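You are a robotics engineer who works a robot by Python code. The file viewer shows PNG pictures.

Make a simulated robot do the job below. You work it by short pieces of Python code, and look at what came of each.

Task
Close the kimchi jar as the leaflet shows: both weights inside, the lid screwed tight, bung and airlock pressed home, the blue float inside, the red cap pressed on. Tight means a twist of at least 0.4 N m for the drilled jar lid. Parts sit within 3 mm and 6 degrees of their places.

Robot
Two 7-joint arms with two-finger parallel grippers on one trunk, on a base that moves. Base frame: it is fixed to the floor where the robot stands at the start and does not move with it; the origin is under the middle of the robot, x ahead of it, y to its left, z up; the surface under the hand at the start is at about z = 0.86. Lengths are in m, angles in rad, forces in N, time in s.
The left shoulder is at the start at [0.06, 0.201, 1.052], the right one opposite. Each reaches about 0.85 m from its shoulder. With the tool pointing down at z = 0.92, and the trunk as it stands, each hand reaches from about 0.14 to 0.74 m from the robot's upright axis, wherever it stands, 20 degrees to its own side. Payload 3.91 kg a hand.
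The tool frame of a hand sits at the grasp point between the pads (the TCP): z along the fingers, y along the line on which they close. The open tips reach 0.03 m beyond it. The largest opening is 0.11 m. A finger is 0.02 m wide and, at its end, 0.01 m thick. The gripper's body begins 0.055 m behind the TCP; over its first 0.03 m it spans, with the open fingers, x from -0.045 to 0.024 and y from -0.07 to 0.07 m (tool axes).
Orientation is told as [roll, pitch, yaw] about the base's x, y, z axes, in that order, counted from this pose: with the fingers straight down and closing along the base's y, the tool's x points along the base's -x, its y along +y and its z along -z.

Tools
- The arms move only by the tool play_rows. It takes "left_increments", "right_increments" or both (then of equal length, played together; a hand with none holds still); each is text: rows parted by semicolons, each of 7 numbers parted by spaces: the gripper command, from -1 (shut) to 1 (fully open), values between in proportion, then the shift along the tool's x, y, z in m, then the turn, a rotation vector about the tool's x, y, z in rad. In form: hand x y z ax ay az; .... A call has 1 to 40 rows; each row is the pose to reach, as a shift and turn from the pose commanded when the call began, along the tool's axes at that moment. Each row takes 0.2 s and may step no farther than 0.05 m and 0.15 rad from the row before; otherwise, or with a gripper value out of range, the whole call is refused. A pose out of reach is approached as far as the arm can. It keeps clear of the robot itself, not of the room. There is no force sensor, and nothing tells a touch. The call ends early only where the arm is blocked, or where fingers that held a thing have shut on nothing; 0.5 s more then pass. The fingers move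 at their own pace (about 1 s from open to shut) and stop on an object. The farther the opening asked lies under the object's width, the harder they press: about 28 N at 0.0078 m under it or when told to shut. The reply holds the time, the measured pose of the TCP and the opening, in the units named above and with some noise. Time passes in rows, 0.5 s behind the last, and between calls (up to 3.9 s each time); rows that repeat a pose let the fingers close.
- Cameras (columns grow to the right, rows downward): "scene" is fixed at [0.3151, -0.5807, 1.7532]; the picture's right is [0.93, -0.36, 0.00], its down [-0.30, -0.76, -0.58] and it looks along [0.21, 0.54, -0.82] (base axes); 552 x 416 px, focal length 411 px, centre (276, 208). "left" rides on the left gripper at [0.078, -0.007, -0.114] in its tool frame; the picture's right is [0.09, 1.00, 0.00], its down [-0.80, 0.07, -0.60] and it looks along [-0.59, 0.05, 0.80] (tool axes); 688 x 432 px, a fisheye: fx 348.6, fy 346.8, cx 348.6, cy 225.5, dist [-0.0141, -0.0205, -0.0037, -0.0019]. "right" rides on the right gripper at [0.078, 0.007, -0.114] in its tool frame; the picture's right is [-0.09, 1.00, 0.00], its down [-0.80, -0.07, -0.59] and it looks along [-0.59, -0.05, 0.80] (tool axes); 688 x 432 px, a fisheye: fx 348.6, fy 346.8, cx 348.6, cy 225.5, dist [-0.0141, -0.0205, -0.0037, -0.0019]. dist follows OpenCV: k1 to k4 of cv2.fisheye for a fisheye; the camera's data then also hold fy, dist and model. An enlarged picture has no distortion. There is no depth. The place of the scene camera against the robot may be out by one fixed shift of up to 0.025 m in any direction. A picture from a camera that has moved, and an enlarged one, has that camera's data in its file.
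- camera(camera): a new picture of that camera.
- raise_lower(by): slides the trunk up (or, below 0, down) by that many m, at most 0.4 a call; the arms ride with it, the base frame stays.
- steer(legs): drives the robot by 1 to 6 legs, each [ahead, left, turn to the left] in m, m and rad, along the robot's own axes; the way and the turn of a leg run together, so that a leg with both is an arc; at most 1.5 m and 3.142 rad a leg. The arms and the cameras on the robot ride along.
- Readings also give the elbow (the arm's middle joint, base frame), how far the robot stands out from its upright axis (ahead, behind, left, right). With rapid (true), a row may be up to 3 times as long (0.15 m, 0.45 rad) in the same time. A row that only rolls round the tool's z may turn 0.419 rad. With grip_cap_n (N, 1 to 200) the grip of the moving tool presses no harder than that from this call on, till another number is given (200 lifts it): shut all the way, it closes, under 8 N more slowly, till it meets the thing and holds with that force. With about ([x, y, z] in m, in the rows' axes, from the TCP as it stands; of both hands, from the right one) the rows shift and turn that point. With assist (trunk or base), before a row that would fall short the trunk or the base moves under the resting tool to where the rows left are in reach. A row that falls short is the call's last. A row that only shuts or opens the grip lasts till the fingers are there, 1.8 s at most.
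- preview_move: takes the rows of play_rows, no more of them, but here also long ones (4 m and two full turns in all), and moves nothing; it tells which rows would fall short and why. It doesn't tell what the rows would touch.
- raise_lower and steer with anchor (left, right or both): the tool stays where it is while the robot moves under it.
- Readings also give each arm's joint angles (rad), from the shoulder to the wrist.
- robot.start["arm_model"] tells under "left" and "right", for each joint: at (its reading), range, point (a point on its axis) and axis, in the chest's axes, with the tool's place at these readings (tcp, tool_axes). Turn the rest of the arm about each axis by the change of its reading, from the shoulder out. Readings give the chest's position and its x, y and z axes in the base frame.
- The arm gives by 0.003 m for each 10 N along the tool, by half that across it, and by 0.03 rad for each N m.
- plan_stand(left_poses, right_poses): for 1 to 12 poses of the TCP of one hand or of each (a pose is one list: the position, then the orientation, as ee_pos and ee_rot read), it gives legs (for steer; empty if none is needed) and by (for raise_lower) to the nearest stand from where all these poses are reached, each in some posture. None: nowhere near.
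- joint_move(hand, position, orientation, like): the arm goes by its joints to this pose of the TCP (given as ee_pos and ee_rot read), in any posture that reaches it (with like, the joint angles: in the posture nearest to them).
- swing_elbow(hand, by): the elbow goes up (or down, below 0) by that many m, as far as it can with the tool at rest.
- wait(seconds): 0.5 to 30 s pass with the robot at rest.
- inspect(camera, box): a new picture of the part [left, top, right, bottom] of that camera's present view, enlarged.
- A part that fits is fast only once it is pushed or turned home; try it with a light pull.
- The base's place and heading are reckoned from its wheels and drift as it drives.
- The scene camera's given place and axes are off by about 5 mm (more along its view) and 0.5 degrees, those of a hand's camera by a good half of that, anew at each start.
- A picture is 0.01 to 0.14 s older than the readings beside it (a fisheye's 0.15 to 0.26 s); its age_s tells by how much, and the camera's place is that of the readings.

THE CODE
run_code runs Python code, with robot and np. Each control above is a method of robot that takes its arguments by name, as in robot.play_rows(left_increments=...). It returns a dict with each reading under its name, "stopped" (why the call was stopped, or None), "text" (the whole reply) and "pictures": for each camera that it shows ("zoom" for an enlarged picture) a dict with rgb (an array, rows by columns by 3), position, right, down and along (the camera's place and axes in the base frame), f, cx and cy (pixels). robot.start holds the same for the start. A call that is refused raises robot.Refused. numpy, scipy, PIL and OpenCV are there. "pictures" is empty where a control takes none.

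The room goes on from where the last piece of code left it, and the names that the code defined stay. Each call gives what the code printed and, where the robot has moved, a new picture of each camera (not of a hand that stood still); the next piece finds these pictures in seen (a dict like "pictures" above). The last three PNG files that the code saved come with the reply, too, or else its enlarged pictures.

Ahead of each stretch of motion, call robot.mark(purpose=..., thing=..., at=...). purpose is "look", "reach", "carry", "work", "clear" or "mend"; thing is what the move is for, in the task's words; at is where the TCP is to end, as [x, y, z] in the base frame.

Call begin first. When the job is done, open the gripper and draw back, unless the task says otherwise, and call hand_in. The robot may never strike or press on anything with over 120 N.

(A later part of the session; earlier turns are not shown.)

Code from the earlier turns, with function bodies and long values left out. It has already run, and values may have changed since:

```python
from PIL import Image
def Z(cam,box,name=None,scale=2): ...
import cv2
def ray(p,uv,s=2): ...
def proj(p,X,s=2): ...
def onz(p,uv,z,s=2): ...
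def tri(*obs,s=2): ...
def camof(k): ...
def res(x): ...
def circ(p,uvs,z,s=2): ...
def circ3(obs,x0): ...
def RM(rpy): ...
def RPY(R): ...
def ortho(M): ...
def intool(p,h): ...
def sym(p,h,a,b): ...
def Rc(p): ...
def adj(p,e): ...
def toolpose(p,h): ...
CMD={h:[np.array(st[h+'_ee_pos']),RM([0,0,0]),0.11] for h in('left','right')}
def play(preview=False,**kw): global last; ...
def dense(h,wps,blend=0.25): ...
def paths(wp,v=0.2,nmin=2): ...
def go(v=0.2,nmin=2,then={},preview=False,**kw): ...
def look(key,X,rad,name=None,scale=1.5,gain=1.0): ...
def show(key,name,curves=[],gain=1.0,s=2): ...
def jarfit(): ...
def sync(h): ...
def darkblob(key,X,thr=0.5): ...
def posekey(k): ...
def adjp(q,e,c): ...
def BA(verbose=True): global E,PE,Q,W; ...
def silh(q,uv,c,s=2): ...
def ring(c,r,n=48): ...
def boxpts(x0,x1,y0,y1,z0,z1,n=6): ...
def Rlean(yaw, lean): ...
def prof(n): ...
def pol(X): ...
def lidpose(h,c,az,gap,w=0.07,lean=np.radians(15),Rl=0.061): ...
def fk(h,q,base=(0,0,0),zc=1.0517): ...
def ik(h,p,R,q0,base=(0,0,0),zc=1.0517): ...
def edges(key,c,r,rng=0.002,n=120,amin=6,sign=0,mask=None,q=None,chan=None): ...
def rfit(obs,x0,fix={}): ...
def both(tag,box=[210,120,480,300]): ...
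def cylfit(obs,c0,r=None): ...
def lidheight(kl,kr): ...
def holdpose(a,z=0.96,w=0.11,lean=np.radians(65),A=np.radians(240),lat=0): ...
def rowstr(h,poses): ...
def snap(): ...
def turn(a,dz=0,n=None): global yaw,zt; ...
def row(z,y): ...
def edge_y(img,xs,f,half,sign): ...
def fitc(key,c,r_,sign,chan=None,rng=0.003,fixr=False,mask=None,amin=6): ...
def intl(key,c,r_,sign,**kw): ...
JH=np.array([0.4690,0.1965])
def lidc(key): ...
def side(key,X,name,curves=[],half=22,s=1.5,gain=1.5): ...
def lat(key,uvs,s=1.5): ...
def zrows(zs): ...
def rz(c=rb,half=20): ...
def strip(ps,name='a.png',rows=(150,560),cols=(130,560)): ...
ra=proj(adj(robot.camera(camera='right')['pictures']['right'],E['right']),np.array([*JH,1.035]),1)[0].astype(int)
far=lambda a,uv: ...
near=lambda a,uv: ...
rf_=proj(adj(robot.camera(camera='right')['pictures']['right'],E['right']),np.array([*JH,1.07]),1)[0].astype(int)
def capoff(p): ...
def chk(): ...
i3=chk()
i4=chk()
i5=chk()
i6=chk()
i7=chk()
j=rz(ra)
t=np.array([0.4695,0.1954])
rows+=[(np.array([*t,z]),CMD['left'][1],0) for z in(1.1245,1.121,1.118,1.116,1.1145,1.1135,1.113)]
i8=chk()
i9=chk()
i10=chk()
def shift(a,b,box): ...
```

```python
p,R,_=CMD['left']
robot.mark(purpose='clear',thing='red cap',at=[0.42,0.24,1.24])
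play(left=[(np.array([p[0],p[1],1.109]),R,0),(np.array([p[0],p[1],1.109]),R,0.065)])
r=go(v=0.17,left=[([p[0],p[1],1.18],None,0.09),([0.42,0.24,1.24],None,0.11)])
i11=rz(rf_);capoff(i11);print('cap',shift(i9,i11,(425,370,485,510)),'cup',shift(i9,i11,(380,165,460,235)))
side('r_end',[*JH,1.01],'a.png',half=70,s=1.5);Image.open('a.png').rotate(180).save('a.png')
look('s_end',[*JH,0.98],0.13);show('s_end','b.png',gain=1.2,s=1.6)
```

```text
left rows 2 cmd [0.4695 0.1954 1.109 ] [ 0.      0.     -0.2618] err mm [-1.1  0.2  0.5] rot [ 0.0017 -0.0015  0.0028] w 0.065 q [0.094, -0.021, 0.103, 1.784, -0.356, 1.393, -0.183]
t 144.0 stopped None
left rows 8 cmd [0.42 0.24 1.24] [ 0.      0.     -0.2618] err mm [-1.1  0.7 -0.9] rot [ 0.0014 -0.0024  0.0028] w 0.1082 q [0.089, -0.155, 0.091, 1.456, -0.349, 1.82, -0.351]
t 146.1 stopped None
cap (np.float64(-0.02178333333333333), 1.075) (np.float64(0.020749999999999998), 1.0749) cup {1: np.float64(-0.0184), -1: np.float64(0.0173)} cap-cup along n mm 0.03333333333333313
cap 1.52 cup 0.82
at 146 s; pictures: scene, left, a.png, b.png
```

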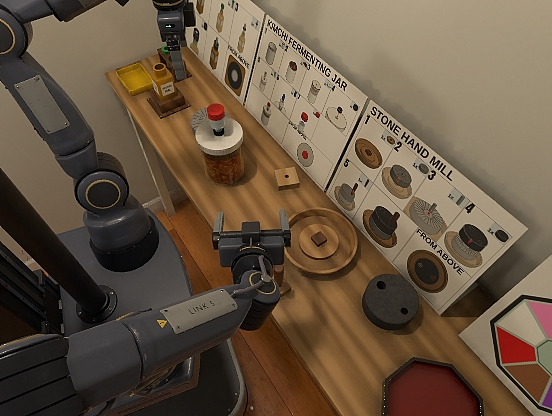

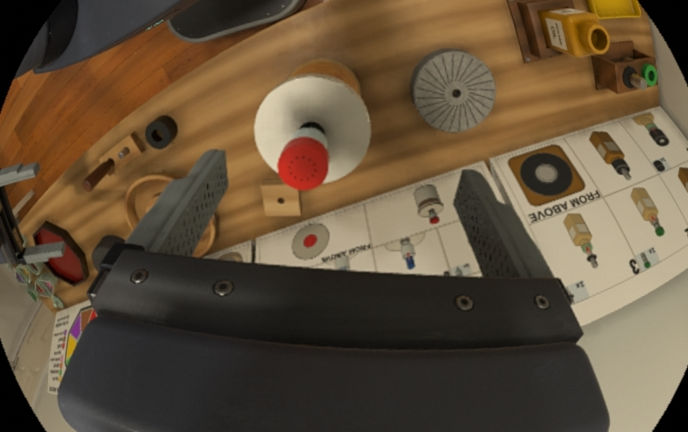

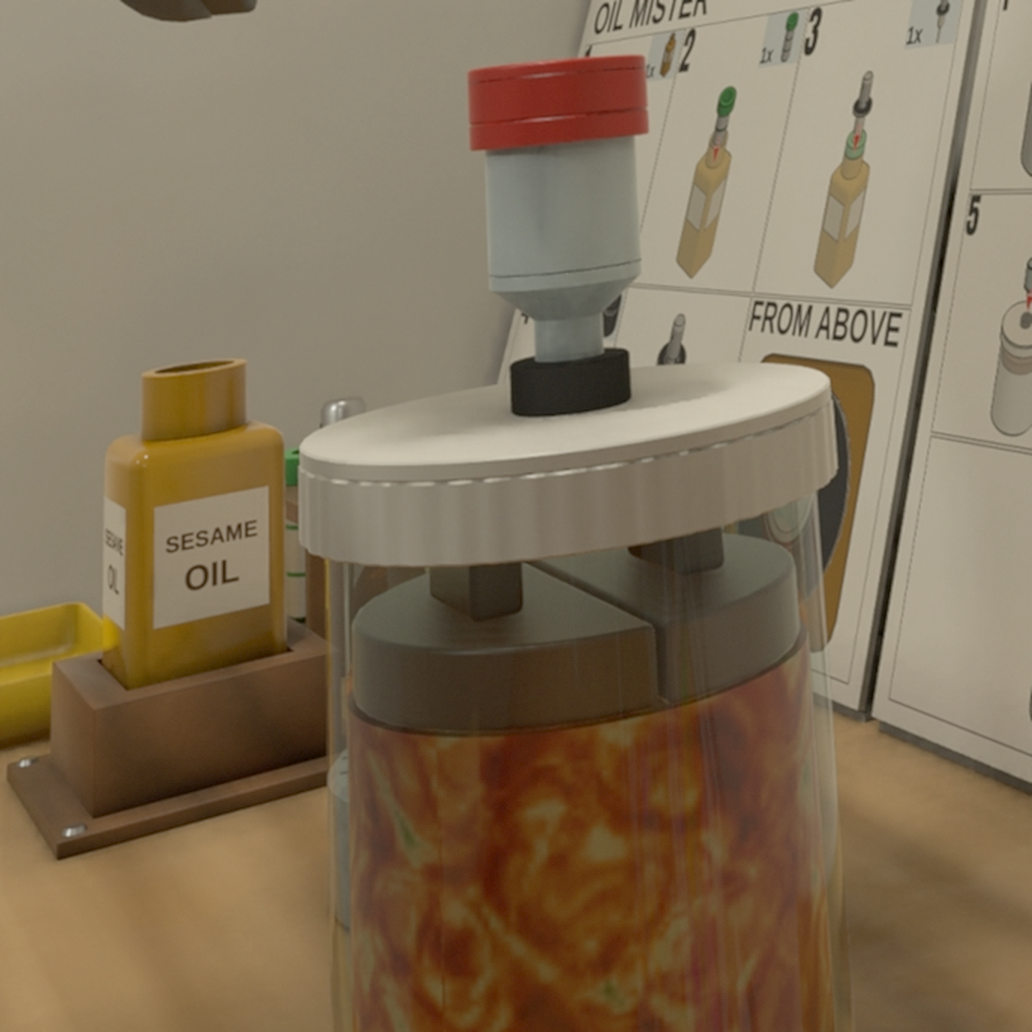

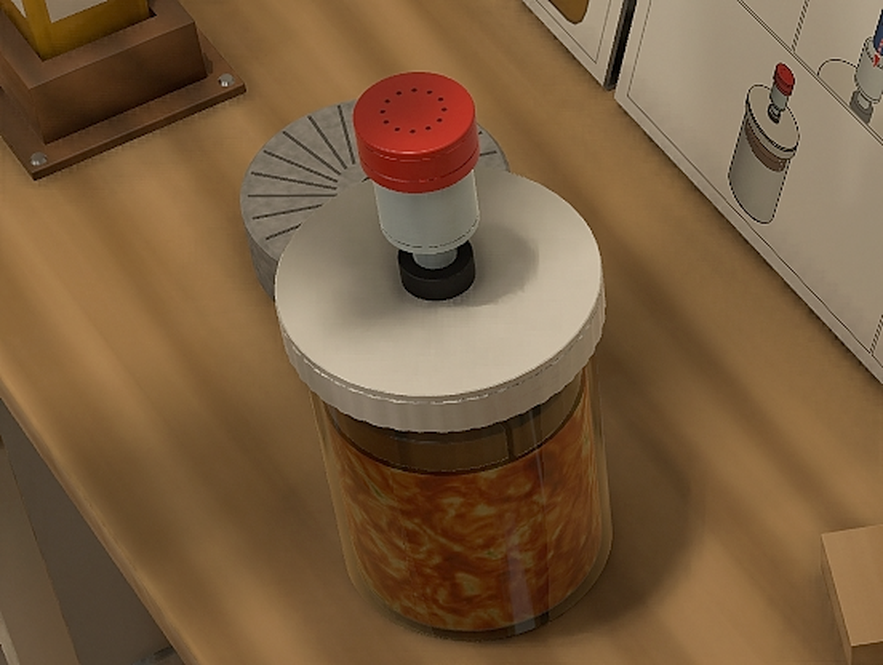

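Request:
hand_in()

```text
Handed in.
```

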